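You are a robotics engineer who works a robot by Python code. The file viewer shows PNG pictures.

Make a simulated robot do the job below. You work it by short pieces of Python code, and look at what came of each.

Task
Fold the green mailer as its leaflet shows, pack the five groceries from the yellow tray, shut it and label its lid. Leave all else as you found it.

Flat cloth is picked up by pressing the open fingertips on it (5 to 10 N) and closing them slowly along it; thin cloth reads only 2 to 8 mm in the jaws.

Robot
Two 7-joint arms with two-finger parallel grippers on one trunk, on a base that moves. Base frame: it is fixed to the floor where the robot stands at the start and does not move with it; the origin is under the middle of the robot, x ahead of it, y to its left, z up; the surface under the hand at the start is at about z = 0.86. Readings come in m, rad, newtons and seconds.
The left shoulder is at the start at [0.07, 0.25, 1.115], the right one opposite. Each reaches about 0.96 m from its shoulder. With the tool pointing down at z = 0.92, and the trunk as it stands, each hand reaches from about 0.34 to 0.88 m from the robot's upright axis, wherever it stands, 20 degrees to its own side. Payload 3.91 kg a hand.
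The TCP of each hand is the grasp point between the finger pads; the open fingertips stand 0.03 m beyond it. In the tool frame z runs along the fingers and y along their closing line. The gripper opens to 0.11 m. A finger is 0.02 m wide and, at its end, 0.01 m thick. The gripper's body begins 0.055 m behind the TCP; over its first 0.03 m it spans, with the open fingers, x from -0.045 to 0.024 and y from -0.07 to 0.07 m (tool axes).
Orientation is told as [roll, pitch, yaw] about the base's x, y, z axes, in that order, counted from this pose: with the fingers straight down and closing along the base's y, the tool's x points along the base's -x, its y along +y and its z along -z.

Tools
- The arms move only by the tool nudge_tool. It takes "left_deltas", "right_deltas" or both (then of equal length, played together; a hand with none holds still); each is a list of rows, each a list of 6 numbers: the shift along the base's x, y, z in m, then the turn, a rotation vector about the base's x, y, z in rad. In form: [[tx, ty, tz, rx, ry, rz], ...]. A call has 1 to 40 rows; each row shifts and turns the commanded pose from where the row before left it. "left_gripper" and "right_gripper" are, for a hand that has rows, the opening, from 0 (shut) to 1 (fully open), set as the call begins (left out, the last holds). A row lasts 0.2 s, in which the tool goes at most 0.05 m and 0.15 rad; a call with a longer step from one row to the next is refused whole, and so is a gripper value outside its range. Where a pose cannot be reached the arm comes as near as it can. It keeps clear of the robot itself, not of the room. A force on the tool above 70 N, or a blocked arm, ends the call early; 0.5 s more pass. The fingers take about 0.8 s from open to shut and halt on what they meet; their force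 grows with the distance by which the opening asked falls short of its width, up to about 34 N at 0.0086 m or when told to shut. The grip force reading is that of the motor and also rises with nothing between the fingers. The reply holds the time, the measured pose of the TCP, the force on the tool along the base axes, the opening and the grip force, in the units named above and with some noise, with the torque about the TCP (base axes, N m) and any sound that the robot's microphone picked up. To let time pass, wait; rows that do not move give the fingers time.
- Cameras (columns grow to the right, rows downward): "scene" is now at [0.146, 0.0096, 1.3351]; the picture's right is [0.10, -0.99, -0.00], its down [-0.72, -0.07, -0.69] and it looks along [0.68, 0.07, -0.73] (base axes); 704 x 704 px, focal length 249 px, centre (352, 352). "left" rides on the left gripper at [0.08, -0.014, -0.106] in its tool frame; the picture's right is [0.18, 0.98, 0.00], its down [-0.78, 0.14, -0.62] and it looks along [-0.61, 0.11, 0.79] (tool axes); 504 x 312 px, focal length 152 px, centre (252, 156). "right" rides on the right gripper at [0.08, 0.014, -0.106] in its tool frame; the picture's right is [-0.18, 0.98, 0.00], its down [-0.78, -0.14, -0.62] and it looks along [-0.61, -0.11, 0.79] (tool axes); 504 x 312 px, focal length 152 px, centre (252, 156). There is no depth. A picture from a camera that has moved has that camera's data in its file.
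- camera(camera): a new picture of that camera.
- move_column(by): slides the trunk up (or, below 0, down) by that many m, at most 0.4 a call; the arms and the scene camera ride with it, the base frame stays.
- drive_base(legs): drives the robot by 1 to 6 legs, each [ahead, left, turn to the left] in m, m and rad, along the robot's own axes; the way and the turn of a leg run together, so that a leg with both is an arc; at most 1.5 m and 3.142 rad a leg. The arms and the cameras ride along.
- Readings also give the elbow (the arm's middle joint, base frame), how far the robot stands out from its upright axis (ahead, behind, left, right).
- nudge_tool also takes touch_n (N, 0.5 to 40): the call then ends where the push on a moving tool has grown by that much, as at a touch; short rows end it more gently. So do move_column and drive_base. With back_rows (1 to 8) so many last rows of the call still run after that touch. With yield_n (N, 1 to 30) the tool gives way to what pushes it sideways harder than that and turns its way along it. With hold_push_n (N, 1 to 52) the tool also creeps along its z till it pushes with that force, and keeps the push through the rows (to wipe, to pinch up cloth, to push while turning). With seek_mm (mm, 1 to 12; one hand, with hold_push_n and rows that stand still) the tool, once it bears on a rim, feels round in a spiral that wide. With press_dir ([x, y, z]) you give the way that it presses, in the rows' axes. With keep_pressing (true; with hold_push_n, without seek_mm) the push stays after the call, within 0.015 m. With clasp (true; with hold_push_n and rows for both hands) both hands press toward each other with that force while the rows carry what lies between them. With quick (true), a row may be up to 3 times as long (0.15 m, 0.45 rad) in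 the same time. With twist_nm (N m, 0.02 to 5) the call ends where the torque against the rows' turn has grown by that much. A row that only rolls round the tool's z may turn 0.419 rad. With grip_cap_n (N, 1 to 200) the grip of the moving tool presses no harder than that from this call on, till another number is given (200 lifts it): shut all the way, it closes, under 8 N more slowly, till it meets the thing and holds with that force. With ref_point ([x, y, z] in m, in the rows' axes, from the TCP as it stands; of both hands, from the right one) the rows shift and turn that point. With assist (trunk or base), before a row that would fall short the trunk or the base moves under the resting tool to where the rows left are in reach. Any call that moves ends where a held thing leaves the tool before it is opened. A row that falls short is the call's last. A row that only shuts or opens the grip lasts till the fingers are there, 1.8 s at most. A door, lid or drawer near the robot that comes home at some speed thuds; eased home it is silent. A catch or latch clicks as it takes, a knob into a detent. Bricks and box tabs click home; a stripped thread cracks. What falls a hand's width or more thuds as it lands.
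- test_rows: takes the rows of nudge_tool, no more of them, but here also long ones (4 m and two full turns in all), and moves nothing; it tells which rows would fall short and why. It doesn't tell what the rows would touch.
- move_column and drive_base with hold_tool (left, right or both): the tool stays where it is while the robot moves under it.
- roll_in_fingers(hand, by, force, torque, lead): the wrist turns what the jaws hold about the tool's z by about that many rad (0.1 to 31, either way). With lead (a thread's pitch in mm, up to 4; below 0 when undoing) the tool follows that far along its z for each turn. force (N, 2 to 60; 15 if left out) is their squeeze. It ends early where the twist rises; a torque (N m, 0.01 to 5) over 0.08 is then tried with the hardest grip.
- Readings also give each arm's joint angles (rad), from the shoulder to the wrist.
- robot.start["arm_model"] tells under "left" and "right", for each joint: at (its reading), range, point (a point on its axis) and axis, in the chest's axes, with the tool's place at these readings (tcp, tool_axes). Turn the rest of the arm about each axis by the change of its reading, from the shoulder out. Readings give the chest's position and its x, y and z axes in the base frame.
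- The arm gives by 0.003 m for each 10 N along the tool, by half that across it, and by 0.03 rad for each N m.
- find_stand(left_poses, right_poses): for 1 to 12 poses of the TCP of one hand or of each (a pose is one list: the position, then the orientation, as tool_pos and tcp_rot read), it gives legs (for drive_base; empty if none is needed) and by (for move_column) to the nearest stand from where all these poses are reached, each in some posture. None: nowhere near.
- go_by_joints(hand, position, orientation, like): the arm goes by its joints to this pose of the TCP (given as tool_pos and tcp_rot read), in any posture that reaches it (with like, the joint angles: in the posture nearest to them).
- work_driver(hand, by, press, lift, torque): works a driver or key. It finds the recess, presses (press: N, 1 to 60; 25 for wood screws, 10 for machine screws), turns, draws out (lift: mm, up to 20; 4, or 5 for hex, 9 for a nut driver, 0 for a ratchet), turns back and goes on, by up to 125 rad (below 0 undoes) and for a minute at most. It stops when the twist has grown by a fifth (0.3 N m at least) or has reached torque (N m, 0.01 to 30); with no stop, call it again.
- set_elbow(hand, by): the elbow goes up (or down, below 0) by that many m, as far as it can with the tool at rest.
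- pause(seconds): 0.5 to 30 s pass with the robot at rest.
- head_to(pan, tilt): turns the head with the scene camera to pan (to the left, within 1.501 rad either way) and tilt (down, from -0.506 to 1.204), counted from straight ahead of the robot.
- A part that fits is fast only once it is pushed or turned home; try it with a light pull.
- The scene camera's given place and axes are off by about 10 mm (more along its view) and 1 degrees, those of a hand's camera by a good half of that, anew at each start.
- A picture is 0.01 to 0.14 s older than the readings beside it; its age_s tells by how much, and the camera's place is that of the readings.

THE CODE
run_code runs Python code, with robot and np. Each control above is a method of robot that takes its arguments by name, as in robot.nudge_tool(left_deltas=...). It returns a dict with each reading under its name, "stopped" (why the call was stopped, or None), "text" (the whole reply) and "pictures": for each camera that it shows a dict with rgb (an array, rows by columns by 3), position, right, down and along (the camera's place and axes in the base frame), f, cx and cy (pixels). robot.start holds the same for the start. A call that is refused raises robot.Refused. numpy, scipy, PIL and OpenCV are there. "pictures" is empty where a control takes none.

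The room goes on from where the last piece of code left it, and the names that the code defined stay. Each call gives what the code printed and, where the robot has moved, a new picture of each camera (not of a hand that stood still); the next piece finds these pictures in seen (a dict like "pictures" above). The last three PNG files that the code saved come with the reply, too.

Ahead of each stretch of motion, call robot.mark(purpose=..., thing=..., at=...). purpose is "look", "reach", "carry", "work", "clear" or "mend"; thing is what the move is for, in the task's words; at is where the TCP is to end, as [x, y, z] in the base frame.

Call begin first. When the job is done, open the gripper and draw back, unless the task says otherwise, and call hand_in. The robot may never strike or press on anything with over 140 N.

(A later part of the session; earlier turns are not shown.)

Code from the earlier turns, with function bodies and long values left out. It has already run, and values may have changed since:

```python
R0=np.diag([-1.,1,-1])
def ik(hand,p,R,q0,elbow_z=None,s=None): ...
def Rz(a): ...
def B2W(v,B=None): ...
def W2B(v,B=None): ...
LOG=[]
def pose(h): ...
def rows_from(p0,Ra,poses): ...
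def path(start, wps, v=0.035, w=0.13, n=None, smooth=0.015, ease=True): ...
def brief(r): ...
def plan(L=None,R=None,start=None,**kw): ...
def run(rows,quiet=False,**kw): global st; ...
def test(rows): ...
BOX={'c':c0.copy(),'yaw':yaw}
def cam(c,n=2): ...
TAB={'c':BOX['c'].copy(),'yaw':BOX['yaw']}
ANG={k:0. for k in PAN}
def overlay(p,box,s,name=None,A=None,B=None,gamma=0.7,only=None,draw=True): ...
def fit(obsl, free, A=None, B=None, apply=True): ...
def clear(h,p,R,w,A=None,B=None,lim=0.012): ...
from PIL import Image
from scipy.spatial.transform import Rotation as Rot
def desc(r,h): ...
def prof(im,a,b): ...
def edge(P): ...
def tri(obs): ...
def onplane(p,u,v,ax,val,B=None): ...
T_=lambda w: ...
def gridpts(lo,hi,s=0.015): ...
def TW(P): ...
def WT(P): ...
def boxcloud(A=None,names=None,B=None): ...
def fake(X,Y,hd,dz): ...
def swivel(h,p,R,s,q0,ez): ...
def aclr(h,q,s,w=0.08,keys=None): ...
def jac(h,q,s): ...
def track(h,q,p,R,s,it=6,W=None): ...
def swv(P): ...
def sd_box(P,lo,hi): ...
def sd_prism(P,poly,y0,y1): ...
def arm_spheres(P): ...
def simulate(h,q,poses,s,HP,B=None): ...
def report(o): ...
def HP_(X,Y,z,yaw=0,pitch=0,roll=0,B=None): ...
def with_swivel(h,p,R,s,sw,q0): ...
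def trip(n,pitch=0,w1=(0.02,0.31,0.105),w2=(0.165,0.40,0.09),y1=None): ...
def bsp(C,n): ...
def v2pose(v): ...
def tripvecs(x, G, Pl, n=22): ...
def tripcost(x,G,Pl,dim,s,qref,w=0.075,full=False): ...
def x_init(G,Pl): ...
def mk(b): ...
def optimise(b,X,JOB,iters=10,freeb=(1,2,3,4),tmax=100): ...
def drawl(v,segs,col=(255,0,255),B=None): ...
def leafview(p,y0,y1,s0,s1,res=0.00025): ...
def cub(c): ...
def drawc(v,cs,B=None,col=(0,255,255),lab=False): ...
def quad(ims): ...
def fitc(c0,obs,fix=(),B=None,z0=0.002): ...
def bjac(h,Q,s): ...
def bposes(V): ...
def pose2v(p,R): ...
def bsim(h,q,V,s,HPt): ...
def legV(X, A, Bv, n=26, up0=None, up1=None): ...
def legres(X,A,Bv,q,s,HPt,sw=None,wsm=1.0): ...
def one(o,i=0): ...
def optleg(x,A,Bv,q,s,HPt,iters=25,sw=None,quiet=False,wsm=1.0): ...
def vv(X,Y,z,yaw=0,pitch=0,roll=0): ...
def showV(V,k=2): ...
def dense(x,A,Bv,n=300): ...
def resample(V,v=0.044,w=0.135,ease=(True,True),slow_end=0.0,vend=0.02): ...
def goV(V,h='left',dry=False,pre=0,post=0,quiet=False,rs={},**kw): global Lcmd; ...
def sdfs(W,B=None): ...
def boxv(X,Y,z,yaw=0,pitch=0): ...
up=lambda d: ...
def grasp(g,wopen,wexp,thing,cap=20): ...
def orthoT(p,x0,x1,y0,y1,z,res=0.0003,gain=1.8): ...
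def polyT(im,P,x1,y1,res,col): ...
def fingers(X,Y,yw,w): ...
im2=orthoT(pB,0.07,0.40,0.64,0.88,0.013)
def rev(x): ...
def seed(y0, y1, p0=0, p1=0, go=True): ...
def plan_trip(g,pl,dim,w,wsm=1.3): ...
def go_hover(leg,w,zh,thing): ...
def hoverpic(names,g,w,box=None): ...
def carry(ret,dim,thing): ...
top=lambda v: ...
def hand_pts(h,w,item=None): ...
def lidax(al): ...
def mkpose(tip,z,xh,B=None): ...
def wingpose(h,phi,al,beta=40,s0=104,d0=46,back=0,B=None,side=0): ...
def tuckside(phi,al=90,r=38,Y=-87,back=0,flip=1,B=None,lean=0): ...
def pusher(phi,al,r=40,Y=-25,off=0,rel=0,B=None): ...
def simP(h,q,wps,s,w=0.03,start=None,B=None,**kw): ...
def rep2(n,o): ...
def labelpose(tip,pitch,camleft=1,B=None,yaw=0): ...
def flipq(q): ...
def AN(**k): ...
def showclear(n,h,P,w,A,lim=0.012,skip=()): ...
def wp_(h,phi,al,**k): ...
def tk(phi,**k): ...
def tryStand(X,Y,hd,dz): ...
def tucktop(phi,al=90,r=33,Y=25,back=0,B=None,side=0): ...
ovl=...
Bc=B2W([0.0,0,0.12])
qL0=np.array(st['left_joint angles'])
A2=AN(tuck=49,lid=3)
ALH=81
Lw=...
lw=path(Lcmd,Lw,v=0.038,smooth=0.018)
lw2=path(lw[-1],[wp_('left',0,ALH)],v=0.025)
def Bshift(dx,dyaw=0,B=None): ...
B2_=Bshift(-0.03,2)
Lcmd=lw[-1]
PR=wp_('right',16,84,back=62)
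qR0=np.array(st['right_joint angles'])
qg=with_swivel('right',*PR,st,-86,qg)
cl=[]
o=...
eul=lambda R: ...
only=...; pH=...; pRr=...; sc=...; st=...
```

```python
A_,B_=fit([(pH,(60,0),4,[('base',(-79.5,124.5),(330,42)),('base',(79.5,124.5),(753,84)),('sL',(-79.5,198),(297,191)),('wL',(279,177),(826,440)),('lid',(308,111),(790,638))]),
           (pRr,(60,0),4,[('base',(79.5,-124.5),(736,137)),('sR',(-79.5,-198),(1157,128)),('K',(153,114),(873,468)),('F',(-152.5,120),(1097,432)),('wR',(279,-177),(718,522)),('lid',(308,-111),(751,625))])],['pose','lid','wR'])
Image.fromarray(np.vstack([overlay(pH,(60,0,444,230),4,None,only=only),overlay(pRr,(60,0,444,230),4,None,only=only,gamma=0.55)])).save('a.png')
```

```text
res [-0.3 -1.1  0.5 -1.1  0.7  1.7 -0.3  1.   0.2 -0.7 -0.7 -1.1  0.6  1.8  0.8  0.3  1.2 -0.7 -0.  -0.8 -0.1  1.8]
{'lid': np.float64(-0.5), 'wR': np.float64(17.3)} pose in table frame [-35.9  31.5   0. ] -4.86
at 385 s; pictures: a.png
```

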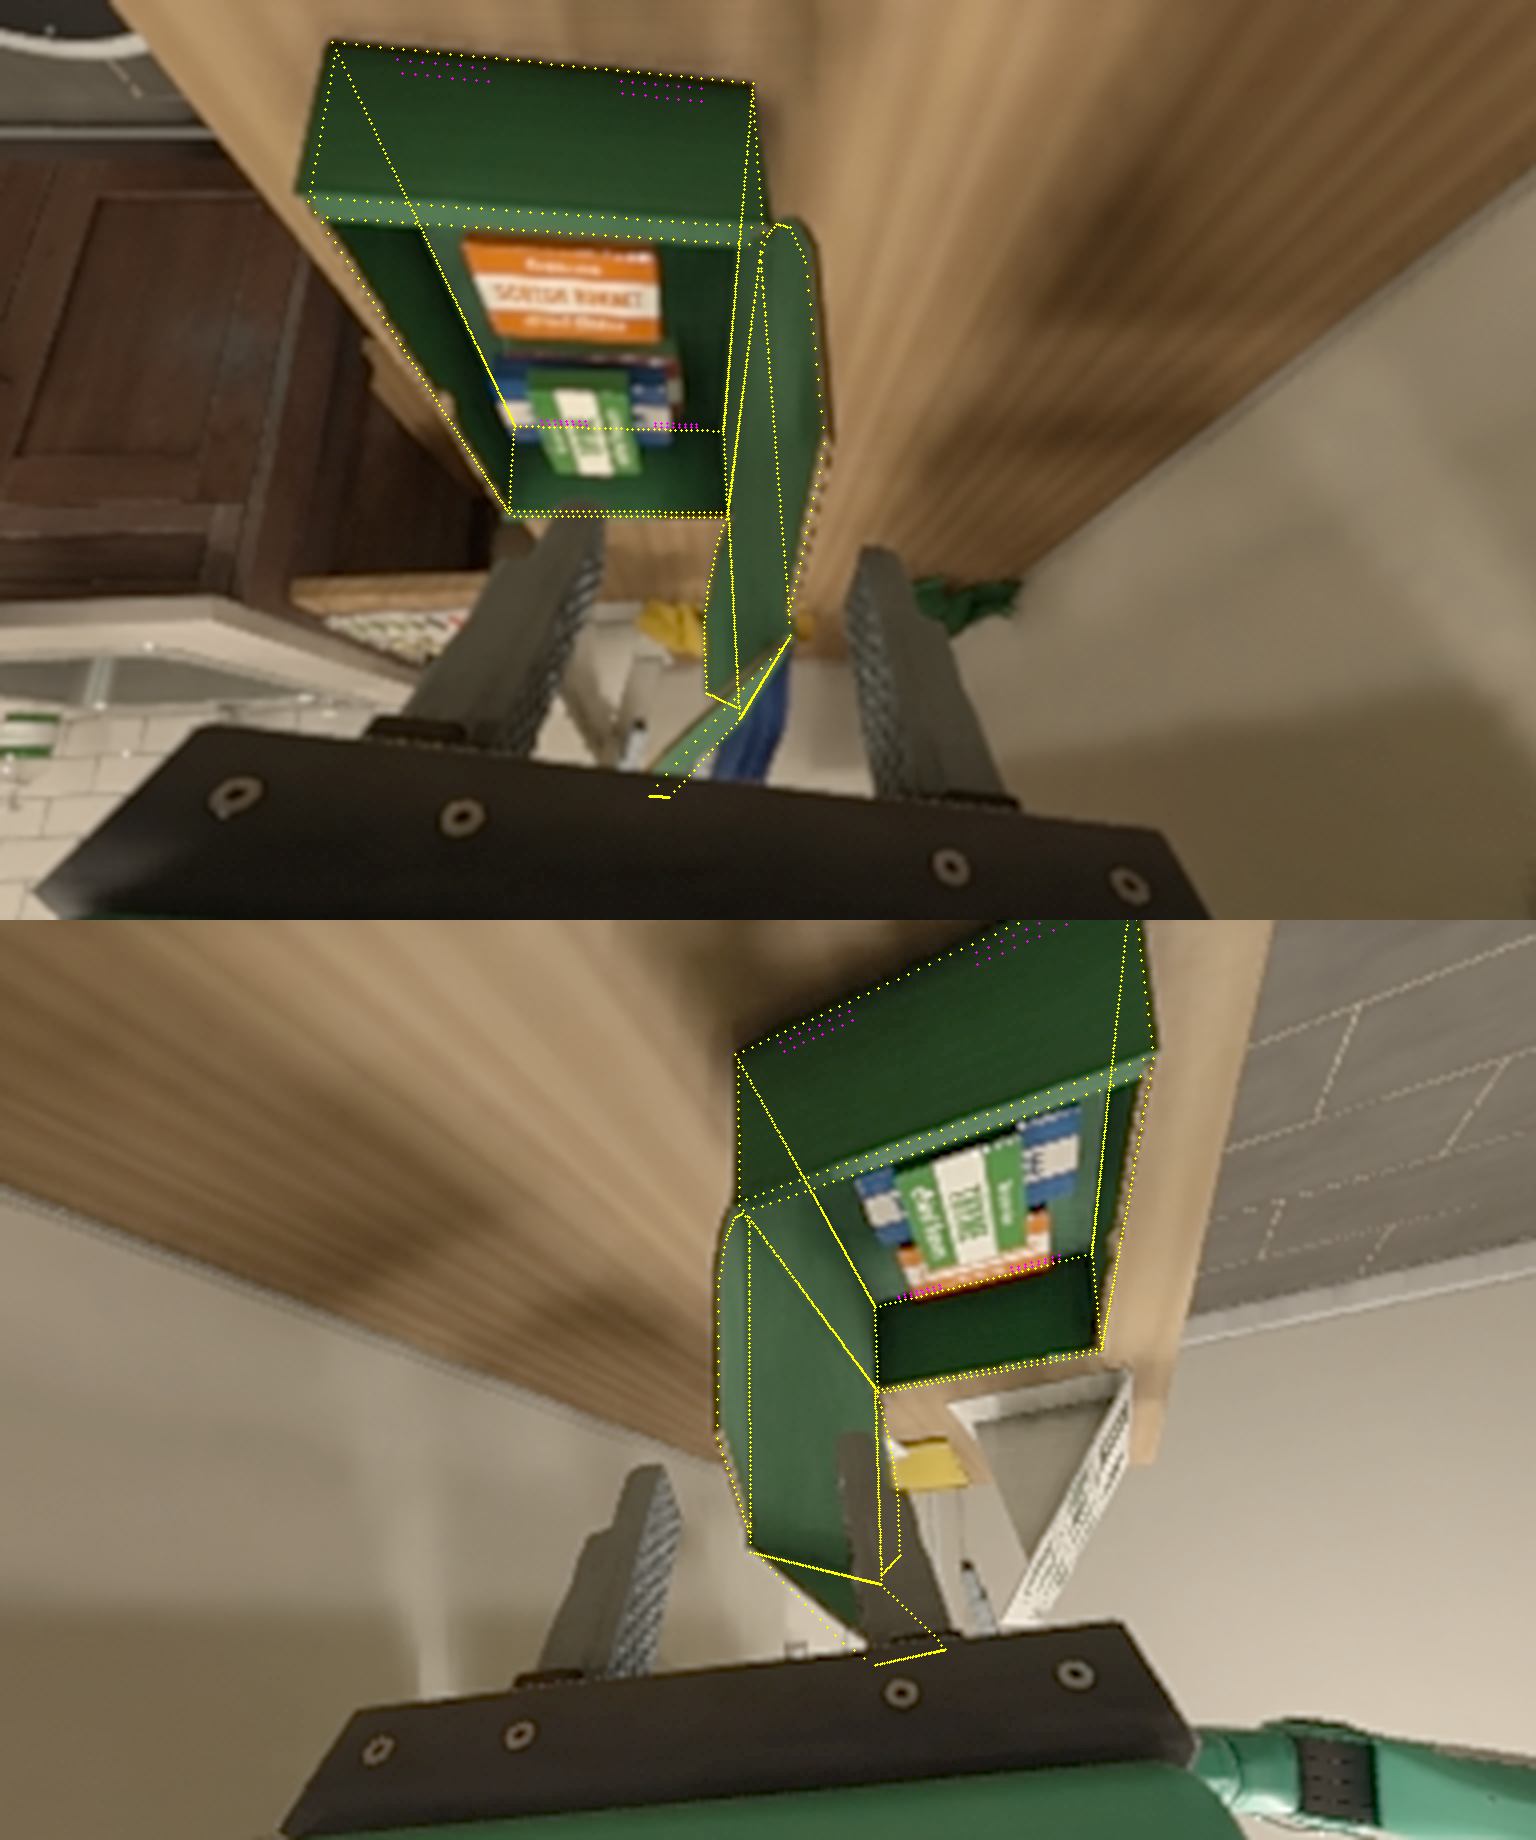

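```python
import inspect
from PIL import Image
ps=cam('scene');pl=cam('left');pr=cam('right')
Image.fromarray(np.asarray(ps['rgb']).astype(np.uint8)).resize((1408,1408),Image.BICUBIC).save('a.png')
im=np.vstack([np.asarray(pl['rgb']),np.asarray(pr['rgb'])]).astype(np.uint8)
Image.fromarray(im).resize((1260,1560),Image.BICUBIC).save('b.png')
brief(st)
```

```text
t=384.5 stopped=None
 left: B=[ 57.9 178.2 245.2] rpy=[ 10.9 -35.5 -90.2] F_B=[-0.5 -0.1 -0.2] T_B=[-0.01 -0.03 -0.01] w=0.0601 g=0.1 elb=[0.24 0.5  1.29]
 right: B=[  30.5 -213.8  245.2] rpy=[ -7.8 -43.5  85.4] F_B=[ 0.5  0.  -0.4] T_B=[-0.03 -0.02  0.  ] w=0.0445 g=0.0 elb=[ 0.33 -0.55  1.3 ]
 >> stops so far: 1, the hardest at 103 N
at 385 s; pictures: a.png, b.png
```

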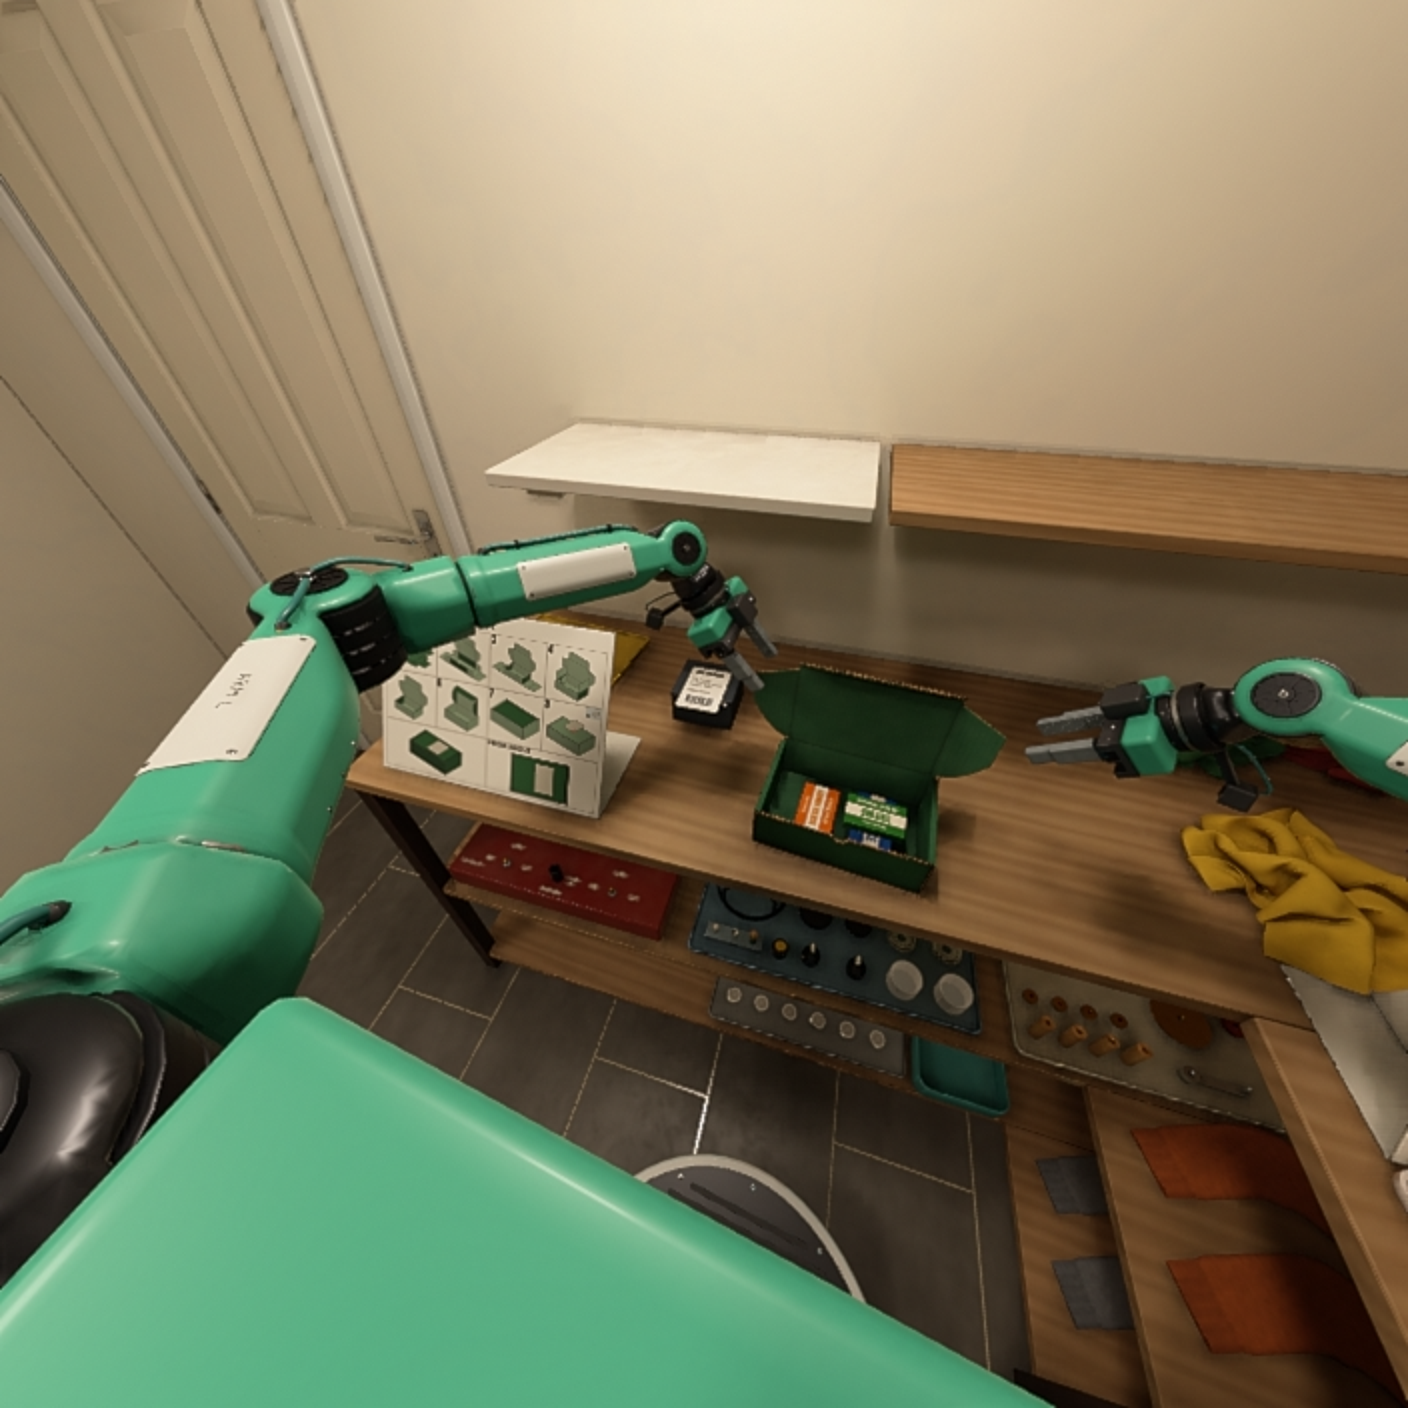

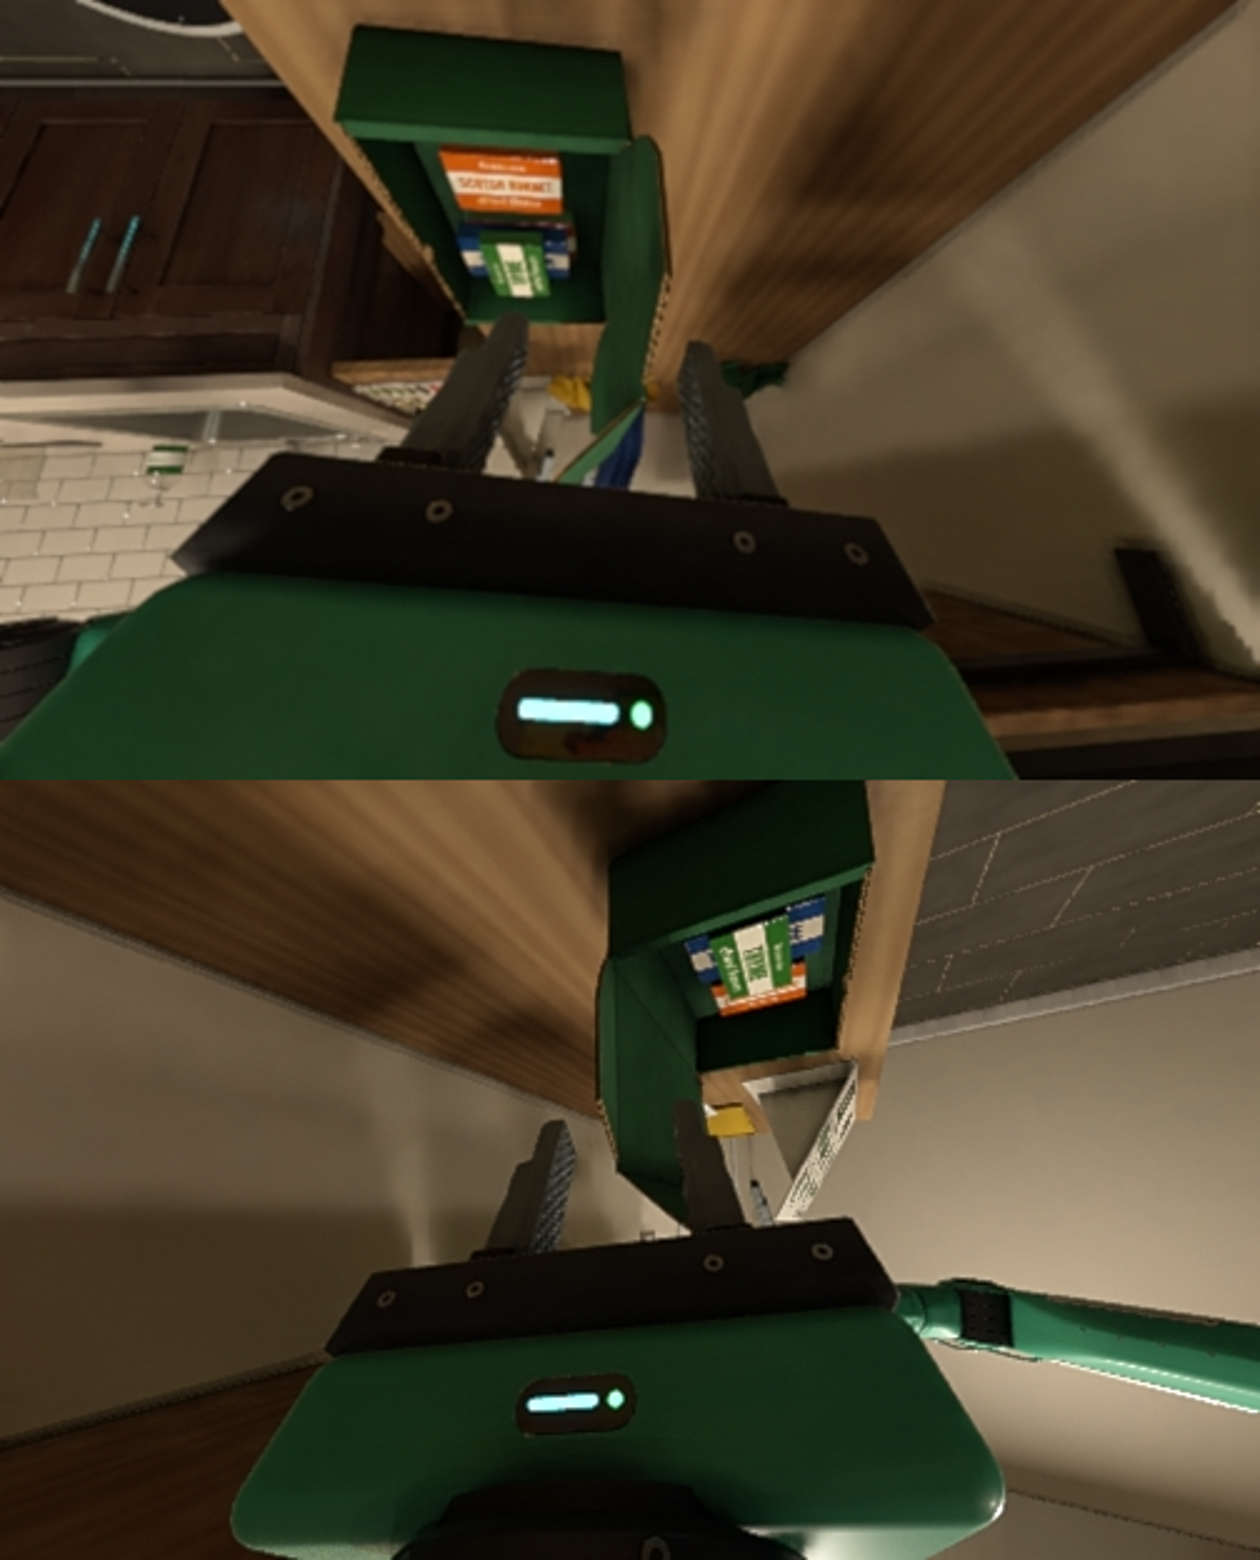

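```python
print([k for k in st.keys()])
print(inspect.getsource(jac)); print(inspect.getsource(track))
def Q(h): return np.array(st[h+'_joint_angles'] if h+'_joint_angles' in st else st[h+'_joints'])
print(Q('left'),Q('right'))
im1,v1=ovl(pl,B2W([0.06,0.05,0.13]),80,n=900); im2,v2=ovl(pr,B2W([0.06,-0.05,0.13]),80,n=900)
Image.fromarray(np.hstack([im1,im2])).save('a.png')
```

```text
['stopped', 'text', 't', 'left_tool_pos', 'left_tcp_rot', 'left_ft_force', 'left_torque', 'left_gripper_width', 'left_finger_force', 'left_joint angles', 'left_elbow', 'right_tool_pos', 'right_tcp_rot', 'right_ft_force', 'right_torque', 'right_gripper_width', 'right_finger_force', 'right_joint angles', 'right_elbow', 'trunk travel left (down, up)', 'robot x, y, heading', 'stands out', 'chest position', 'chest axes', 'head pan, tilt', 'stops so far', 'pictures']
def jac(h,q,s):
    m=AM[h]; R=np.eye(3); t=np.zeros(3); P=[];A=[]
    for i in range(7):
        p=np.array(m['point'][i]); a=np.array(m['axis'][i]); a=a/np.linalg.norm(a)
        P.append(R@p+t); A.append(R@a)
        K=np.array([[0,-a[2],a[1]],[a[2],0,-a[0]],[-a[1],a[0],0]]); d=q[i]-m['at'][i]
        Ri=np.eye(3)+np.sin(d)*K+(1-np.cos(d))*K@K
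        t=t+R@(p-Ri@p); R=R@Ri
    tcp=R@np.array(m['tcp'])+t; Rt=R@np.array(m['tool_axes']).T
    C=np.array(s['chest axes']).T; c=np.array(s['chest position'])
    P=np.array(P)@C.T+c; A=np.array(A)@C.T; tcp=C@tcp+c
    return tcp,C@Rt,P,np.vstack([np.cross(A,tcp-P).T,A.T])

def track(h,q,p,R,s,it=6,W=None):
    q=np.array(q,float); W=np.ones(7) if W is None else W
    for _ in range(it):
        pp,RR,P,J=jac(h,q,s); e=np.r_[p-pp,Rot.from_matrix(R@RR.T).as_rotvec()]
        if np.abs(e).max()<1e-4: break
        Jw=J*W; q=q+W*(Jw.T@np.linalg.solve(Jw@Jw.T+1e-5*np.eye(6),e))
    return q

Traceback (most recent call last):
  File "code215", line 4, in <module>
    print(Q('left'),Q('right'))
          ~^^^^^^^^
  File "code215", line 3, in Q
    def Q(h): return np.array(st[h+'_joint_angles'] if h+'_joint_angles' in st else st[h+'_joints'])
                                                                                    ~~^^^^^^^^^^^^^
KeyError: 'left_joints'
at 385 s; pictures: none, as the robot has not moved
```

```python
def QJ(h): return np.array(st[h+'_joint angles'])
im1,v1=ovl(pl,B2W([0.06,0.05,0.13]),80,n=900); im2,v2=ovl(pr,B2W([0.06,-0.05,0.13]),80,n=900)
Image.fromarray(np.hstack([im1,im2])).save('a.png')
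AL0=85
Bend=Bshift(-0.028,2)
def Bmix(t): return Bshift(-0.028*t,2*t)
for h,p0 in(('left',0),('right',17)):
    q=QJ(h)
    o=simP(h,q,[wp_(h,p0,AL0)],st,w=0.05); rep2(h+' in',o); q=o['q'][-1]
    wps=[wp_(h,p0+(99-p0)*t,AL0-4*t) for t in np.linspace(0,1,12)[1:]]
    o=simP(h,q,wps,st,w=0.003); rep2(h+' fold',o); q=o['q'][-1]
    wps=[wp_(h,99,81+(38-81)*t,B=Bmix(min(1,t*1.5))) for t in np.linspace(0,1,10)[1:]]
    o=simP(h,q,wps,st,w=0.003); rep2(h+' lower',o); q=o['q'][-1]
    print(q.round(2))
    for ph,al in((p0,85),(50,83),(99,81),(99,60),(99,45),(99,38)):
        showclear(f'{ph},{al}',h,wp_(h,ph,al),0.003 if al<85 else 0.05,AN(lid=90-al,wL=ph,wR=ph),skip=('wL','wR'))
    P=wp_(h,99,38,B=Bend); print('   end',clear(h,*P,0.018,A=AN(lid=52,wL=99,wR=99),B=Bend,lim=0.02))
```

```text
left in    swd 0.64-0.65 q [ 1.4  0.7 -1.5  1.2  2.1 -1.1 -1.3] arm:leaf 59@1 hand:leaf 38@0 arm:shelf 47@0 | lim 0.73 j 5 err 0.0 swivel 90 91 elbow z 0.39 0.41 n 2
  left fold  swd 0.47-0.64 q [ 1.3  0.6 -1.6  1.9  0.4 -1.5  1.6] arm:leaf 59@1 hand:leaf 40@0 | lim 0.56 j 6 err 0.1 swivel 90 94 elbow z 0.35 0.44 n 15
  left lower swd 0.45-0.50 q [ 1.   0.5 -2.   1.8 -0.7 -1.8  2.1]  | lim 0.22 j 6 err 0.0 swivel 93 90 elbow z 0.25 0.34 n 7
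[ 1.04  0.45 -1.97  1.84 -0.67 -1.79  2.11]
     0,85 {}
     50,83 {}
     99,81 {}
     99,60 {}
     99,45 {}
     99,38 {}
   end {'F+:F': 13, 'F-:F': 16, 'body:tuck': 13, 'f+:eFL': 18, 'F+:eFL': 14, 'f+:wL': 9, 'f-:wL': 9, 'F+:wL': 9, 'F-:wL': 9, 'f+:sL': 15, 'F+:sL': 11, 'f+:pL': 14, 'F+:pL': 12, 'f+:iL': 15, 'F+:iL': 12}
  right in   swd 0.58-0.60 q [ 1.5  0.8 -1.7  1.5  2.  -0.7 -0.9]  | lim 0.83 j 5 err 0.0 swivel -84 -83 elbow z 0.42 0.43 n 3
  right fold swd 0.47-0.59 q [ 1.4  0.5 -1.7  1.9  0.5 -1.4  1.7]  | lim 0.49 j 3 err 0.1 swivel -82 -89 elbow z 0.38 0.48 n 13
  right lower swd 0.45-0.50 q [ 1.1  0.4 -2.1  1.8 -0.6 -1.7  2.2]  | lim 0.26 j 6 err 0.0 swivel -88 -84 elbow z 0.27 0.37 n 7
[ 1.11  0.45 -2.06  1.84 -0.64 -1.74  2.18]
     17,85 {}
     50,83 {}
     99,81 {}
     99,60 {}
     99,45 {}
     99,38 {}
   end {'F+:F': 16, 'F-:F': 13, 'body:tuck': 13, 'f-:eFR': 18, 'F-:eFR': 14, 'f+:wR': 9, 'f-:wR': 9, 'F+:wR': 9, 'F-:wR': 9, 'f-:sR': 15, 'F-:sR': 11, 'f-:pR': 15, 'F-:pR': 12, 'f-:iR': 15, 'F-:iR': 13}
at 385 s; pictures: a.png
```

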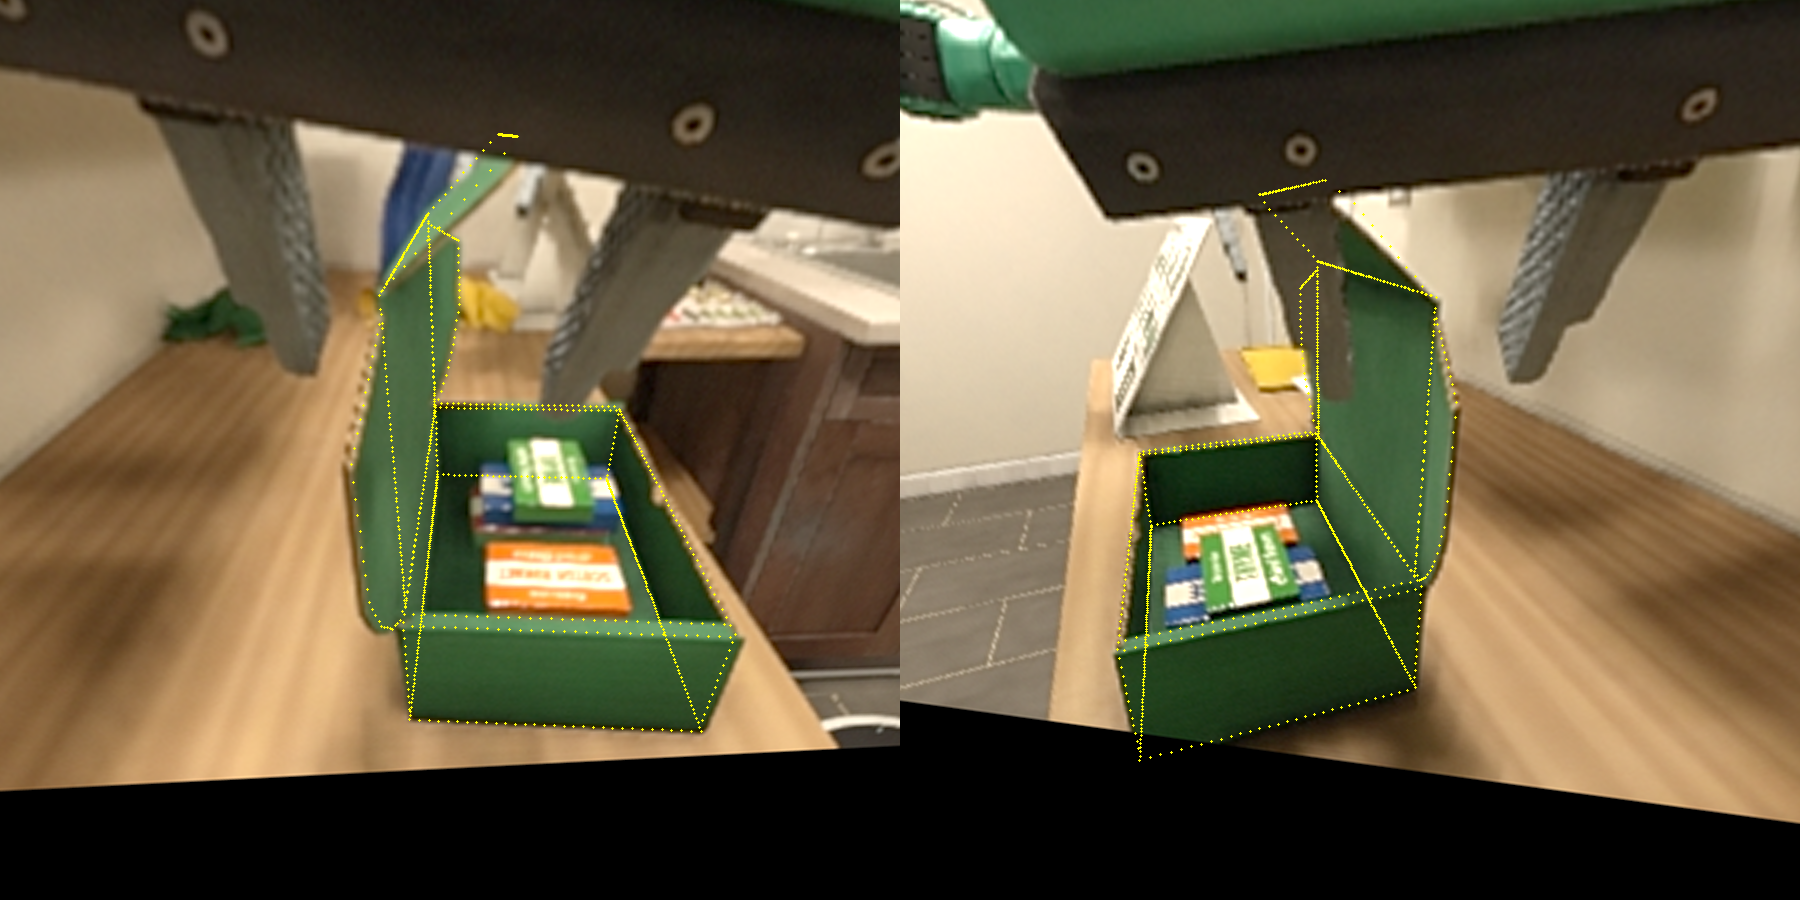

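```python
AL0=89
ok=True
for h,p0 in(('left',0),('right',17)):
    q=QJ(h)
    o=simP(h,q,[wp_(h,p0,AL0)],st,w=0.05,n=6); rep2(h+' in',o); q=o['q'][-1]; ok&=min(v.min() for v in o['c'].values())>0.02
    wps=[wp_(h,p0+(99-p0)*t,AL0-8*min(1,t*2)) for t in np.linspace(0,1,12)[1:]]
    o=simP(h,q,wps,st,w=0.003); rep2(h+' fold',o); ok&=min(v.min() for v in o['c'].values())>0.02
print(ok)
if ok:
    rows=plan(L=[wp_('left',0,AL0)],R=[wp_('right',17,AL0)],start={'left':Lcmd},v=0.025)
    robot.mark(purpose='reach',thing='lid wings of the green mailer',at=wp_('left',0,AL0)[0].tolist())
    r=run(rows,left_gripper=0.36,right_gripper=0.33)
    Lcmd=wp_('left',0,AL0);Rcmd=wp_('right',17,AL0)
    pl=cam('left');pr=cam('right')
    im1,v1=ovl(pl,B2W([0.08,0.13,0.15]),80,n=900); im2,v2=ovl(pr,B2W([0.07,-0.13,0.15]),80,n=900)
    Image.fromarray(np.hstack([im1,im2])).save('a.png')
```

```text
left in    swd 0.63-0.67 q [ 1.4  0.6 -1.5  1.1  2.2 -1.1 -1.3] arm:leaf 58@5 hand:leaf 39@2 arm:shelf 37@3 hand:shelf 51@0 | lim 0.69 j 5 err 0.0 swivel 89 91 elbow z 0.39 0.42 n 6
  left fold  swd 0.47-0.66 q [ 1.3  0.6 -1.6  1.9  0.4 -1.5  1.6] arm:leaf 60@0 hand:leaf 42@0 arm:shelf 50@0 | lim 0.55 j 6 err 0.1 swivel 90 95 elbow z 0.35 0.44 n 15
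  right in   swd 0.57-0.62 q [ 1.5  0.7 -1.7  1.4  2.1 -0.8 -0.9]  | lim 0.78 j 5 err 0.1 swivel -84 -83 elbow z 0.42 0.44 n 6
  right fold swd 0.47-0.60 q [ 1.4  0.5 -1.7  1.9  0.4 -1.4  1.7]  | lim 0.48 j 3 err 0.1 swivel -82 -89 elbow z 0.38 0.48 n 13
True
t=386.4 stopped=None
 left: B=[ 77.1 177.  203.1] rpy=[  1.4 -41.7 -83.8] F_B=[-0.1 -0.8 -0.5] T_B=[ 0.    0.   -0.04] w=0.0399 g=0.1 elb=[0.26 0.48 1.25]
 right: B=[  56.2 -173.8  200.5] rpy=[ -1.3 -41.9  81.6] F_B=[0.3 0.1 0.5] T_B=[0.   0.02 0.  ] w=0.0365 g=0.1 elb=[ 0.36 -0.5   1.28]
 >> left joints allow a turn about the tool's z of: [1.745, -4.538] | right joints allow a turn about the tool's z of: [4.189, -2.094] | stops so far: 1, the hardest at 103 N
at 386 s; pictures: scene, right, left, a.png
```

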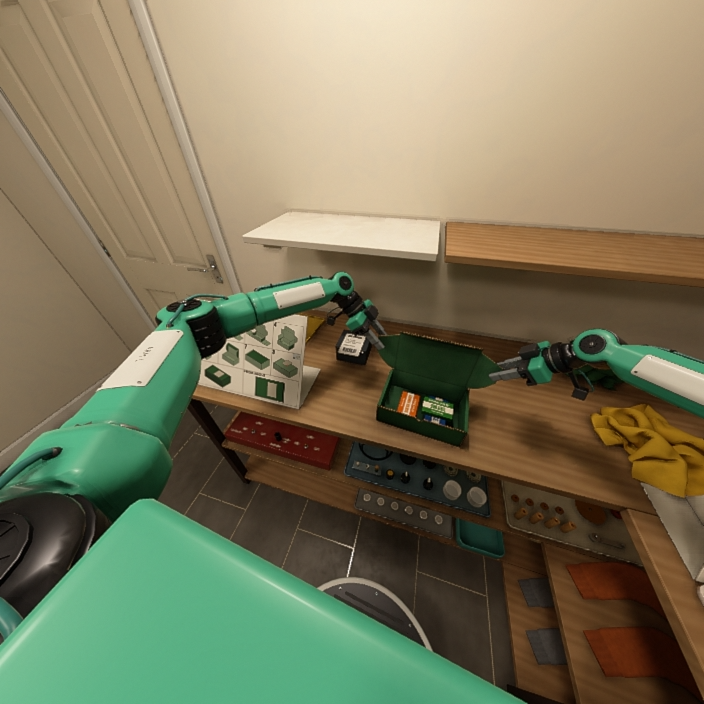

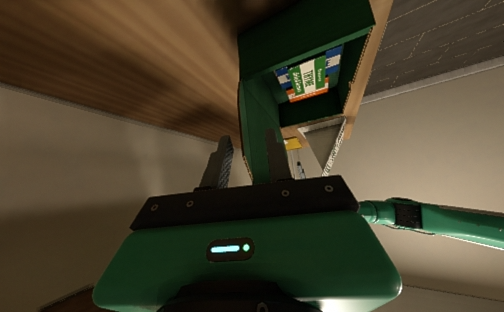

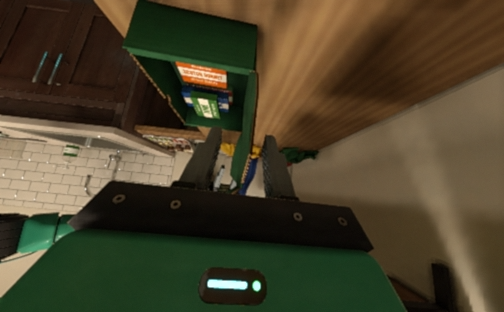

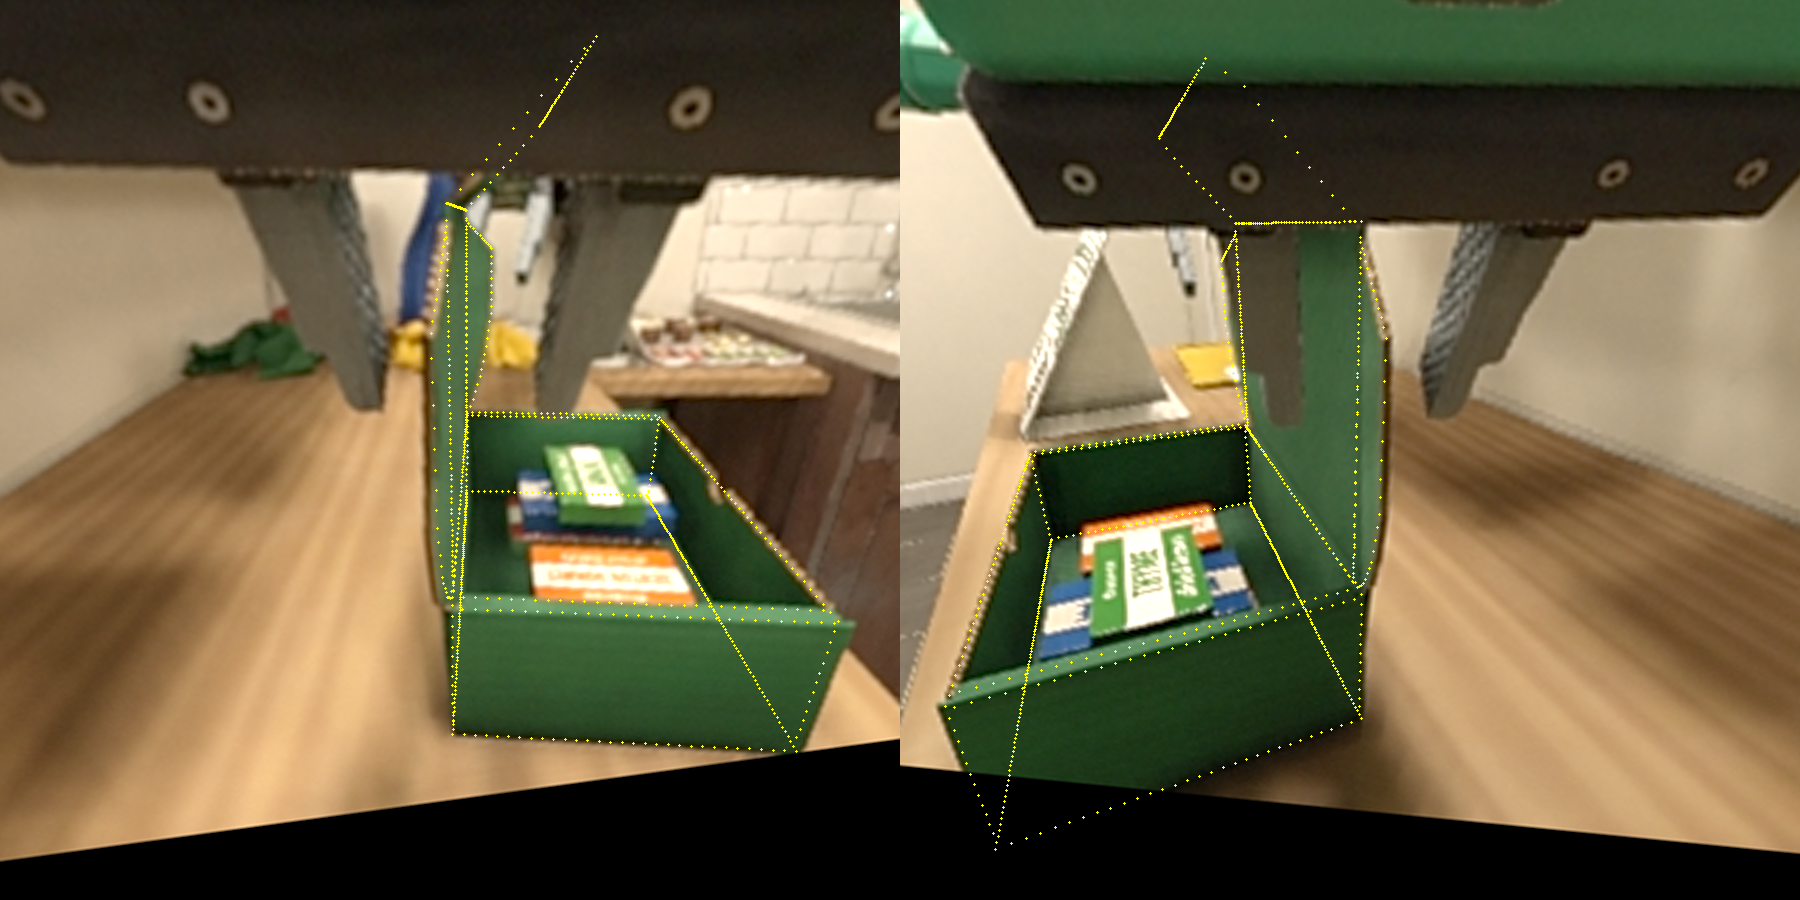

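```python
Z6=[0.]*6
robot.mark(purpose='reach',thing='lid wings of the green mailer',at=Lcmd[0].tolist())
r=run({'left_deltas':[Z6],'right_deltas':[Z6]},left_gripper=0,right_gripper=0)
pl=cam('left');pr=cam('right')
im1,v1=ovl(pl,B2W([0.08,0.13,0.15]),80,n=900); im2,v2=ovl(pr,B2W([0.07,-0.13,0.15]),80,n=900)
Image.fromarray(np.hstack([im1,im2])).save('a.png')
```

```text
t=387.7 stopped=None
 left: B=[ 77.3 178.6 202.7] rpy=[  1.7 -42.2 -83.9] F_B=[0.4 1.6 1.3] T_B=[-0.04 -0.07  0.01] w=0.0022 g=33.5 elb=[0.26 0.48 1.25]
 right: B=[  56.4 -174.5  200.3] rpy=[ -1.4 -41.9  81.5] F_B=[ 1.6 -1.5  0.9] T_B=[-0.02 -0.14 -0.09] w=0.0025 g=33.3 elb=[ 0.36 -0.5   1.28]
 >> left joints allow a turn about the tool's z of: [1.745, -4.538] | right joints allow a turn about the tool's z of: [4.189, -2.094] | stops so far: 1, the hardest at 103 N
at 388 s; pictures: scene, right, left, a.png
```

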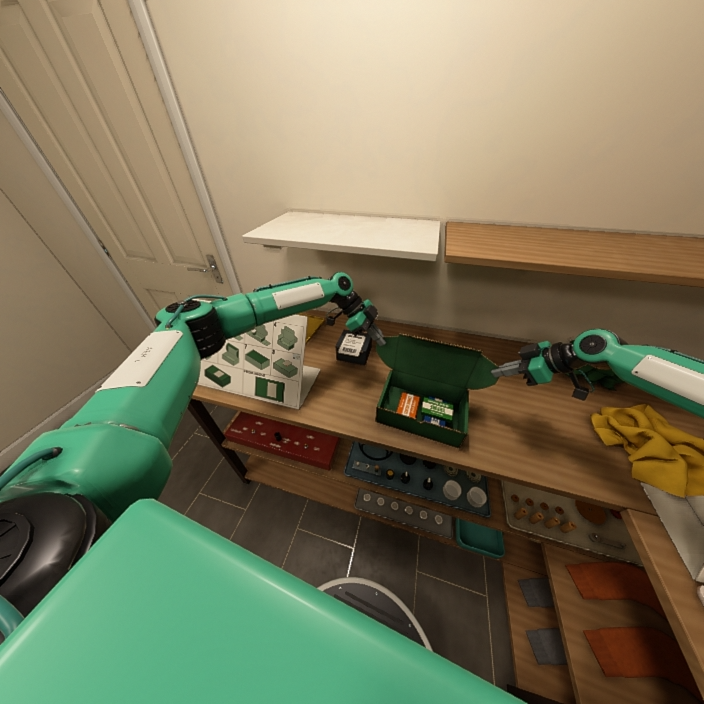

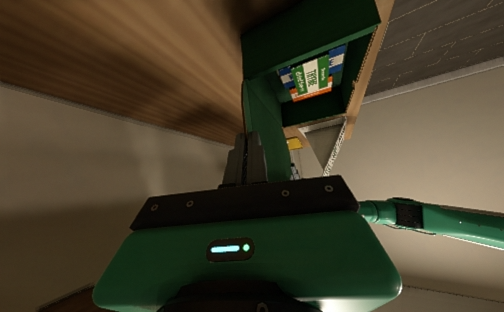

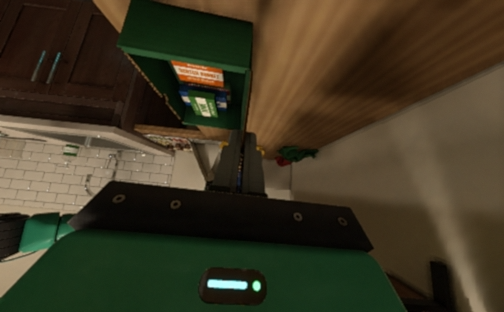

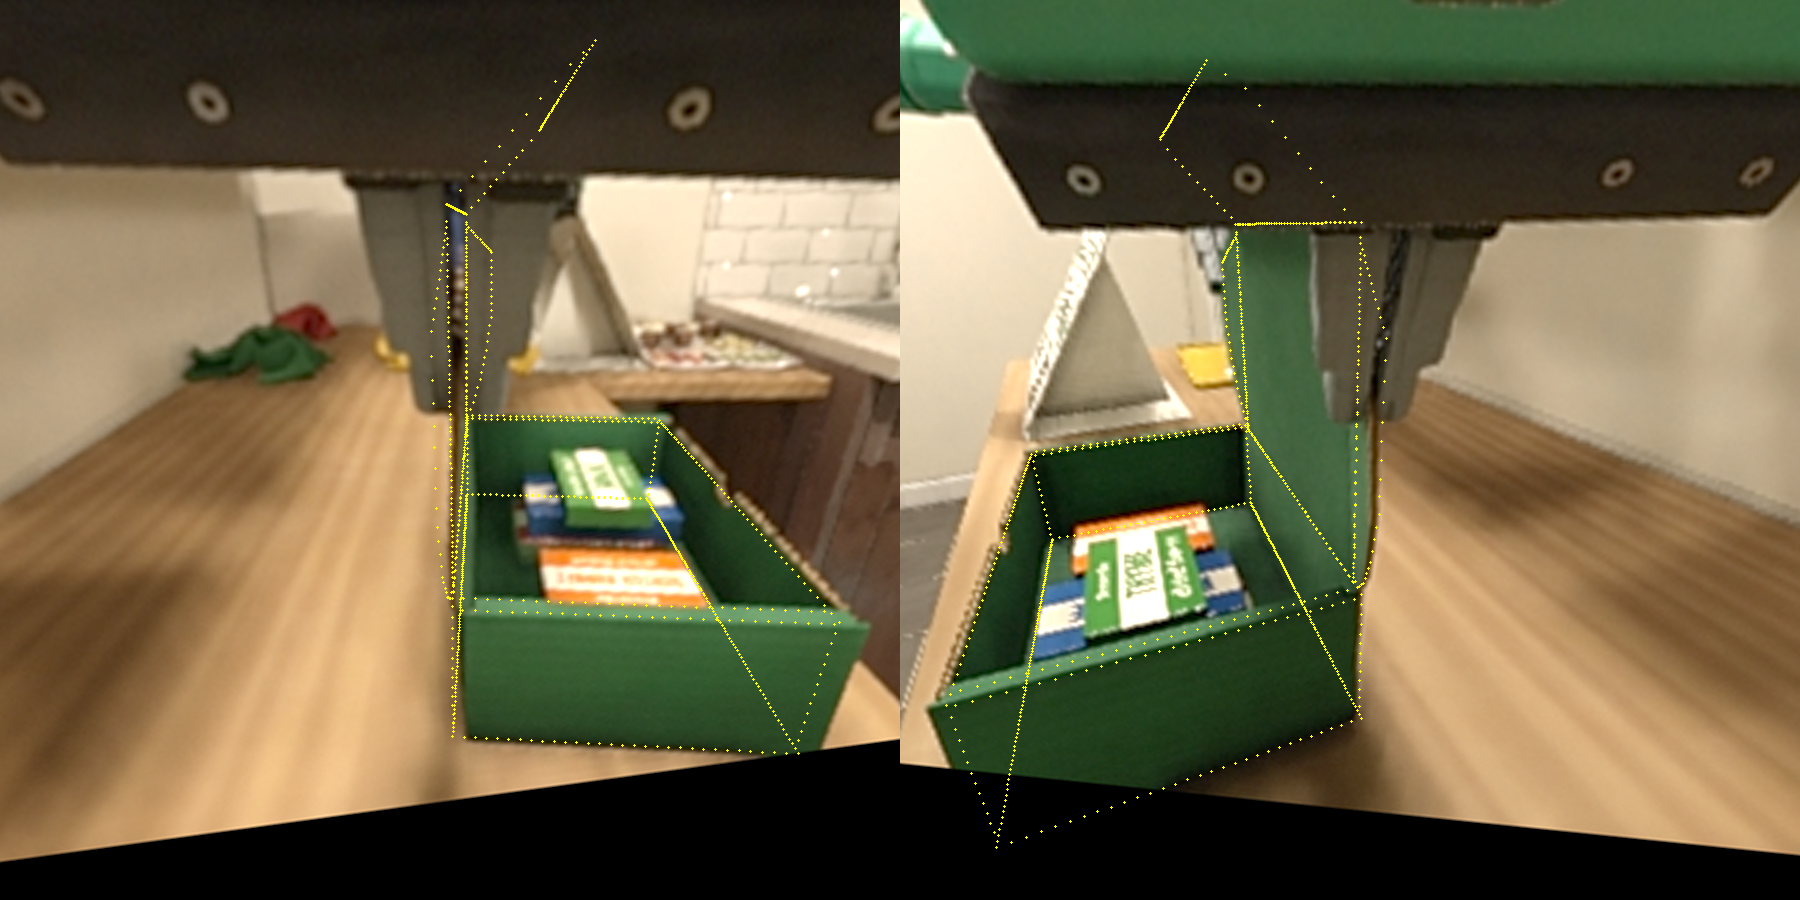

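```python
def arc_rows(fn,n,starts):
    wts=np.ones(n); wts[0]=wts[-1]=0.5; ts=np.cumsum(wts)/wts.sum()
    return {h+'_deltas':rows_from(*starts[h],[fn(h,t) for t in ts]) for h in starts}
PH0={'left':0,'right':17}
def foldw(h,t): return wp_(h,PH0[h]+(99-PH0[h])*t,AL0-8*min(1,t*1.5))
rows=arc_rows(foldw,17,{'left':Lcmd,'right':Rcmd})
print({k:(np.linalg.norm(np.array(v)[:,:3],axis=1).max().round(3),np.linalg.norm(np.array(v)[:,3:],axis=1).max().round(3)) for k,v in rows.items()})
test(rows)
robot.mark(purpose='work',thing='lid wings of the green mailer',at=foldw('left',1)[0].tolist())
r=run(rows)
Lcmd=foldw('left',1);Rcmd=foldw('right',1); ANG.update(wL=99,wR=99,lid=9)
print(desc(r,'left'),desc(r,'right'))
pl=cam('left');pr=cam('right');ps=cam('scene')
im1,v1=ovl(pl,B2W([0.04,0.08,0.1]),95,n=900); im2,v2=ovl(pr,B2W([0.04,-0.08,0.1]),95,n=900)
Image.fromarray(np.hstack([im1,im2])).save('a.png')
im3,v3=ovl(ps,B2W([0.0,0,0.1]),40,n=1000,aspect=0.8); Image.fromarray(im3).save('b.png')
```

```text
{'left_deltas': (np.float64(0.009), np.float64(0.109)), 'right_deltas': (np.float64(0.008), np.float64(0.09))}
{'left_deltas': 17, 'right_deltas': 17} every row is in reach
t=391.5 stopped=None
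 left: B=[ -8.4 100.7 192.1] rpy=[ -2.2 -51.3  18.4] F_B=[-0.5  4.6  0.3] T_B=[ 0.08 -0.07  0.32] w=0.0022 g=34.0 elb=[0.27 0.45 1.2 ]
 right: B=[  -6.8 -101.   189.1] rpy=[  2.2 -50.9  -3.6] F_B=[ 0.8 -4.3 -0.2] T_B=[ 0.09  0.02 -0.23] w=0.0025 g=34.0 elb=[ 0.39 -0.42  1.23]
 >> left joints allow a turn about the tool's z of: [5.411, -2.618] | right joints allow a turn about the tool's z of: [2.443, -5.411] | stops so far: 1, the hardest at 103 N
tip[ 14.8 104.  173.4] z[ 0.77  0.11 -0.63] F[-1.  5.  0.] w2.2 g34 tip[  16.2 -104.2  170.3] z[ 0.77 -0.11 -0.63] F[ 1. -4. -0.] w2.5 g34
at 392 s; pictures: scene, right, left, a.png, b.png
```

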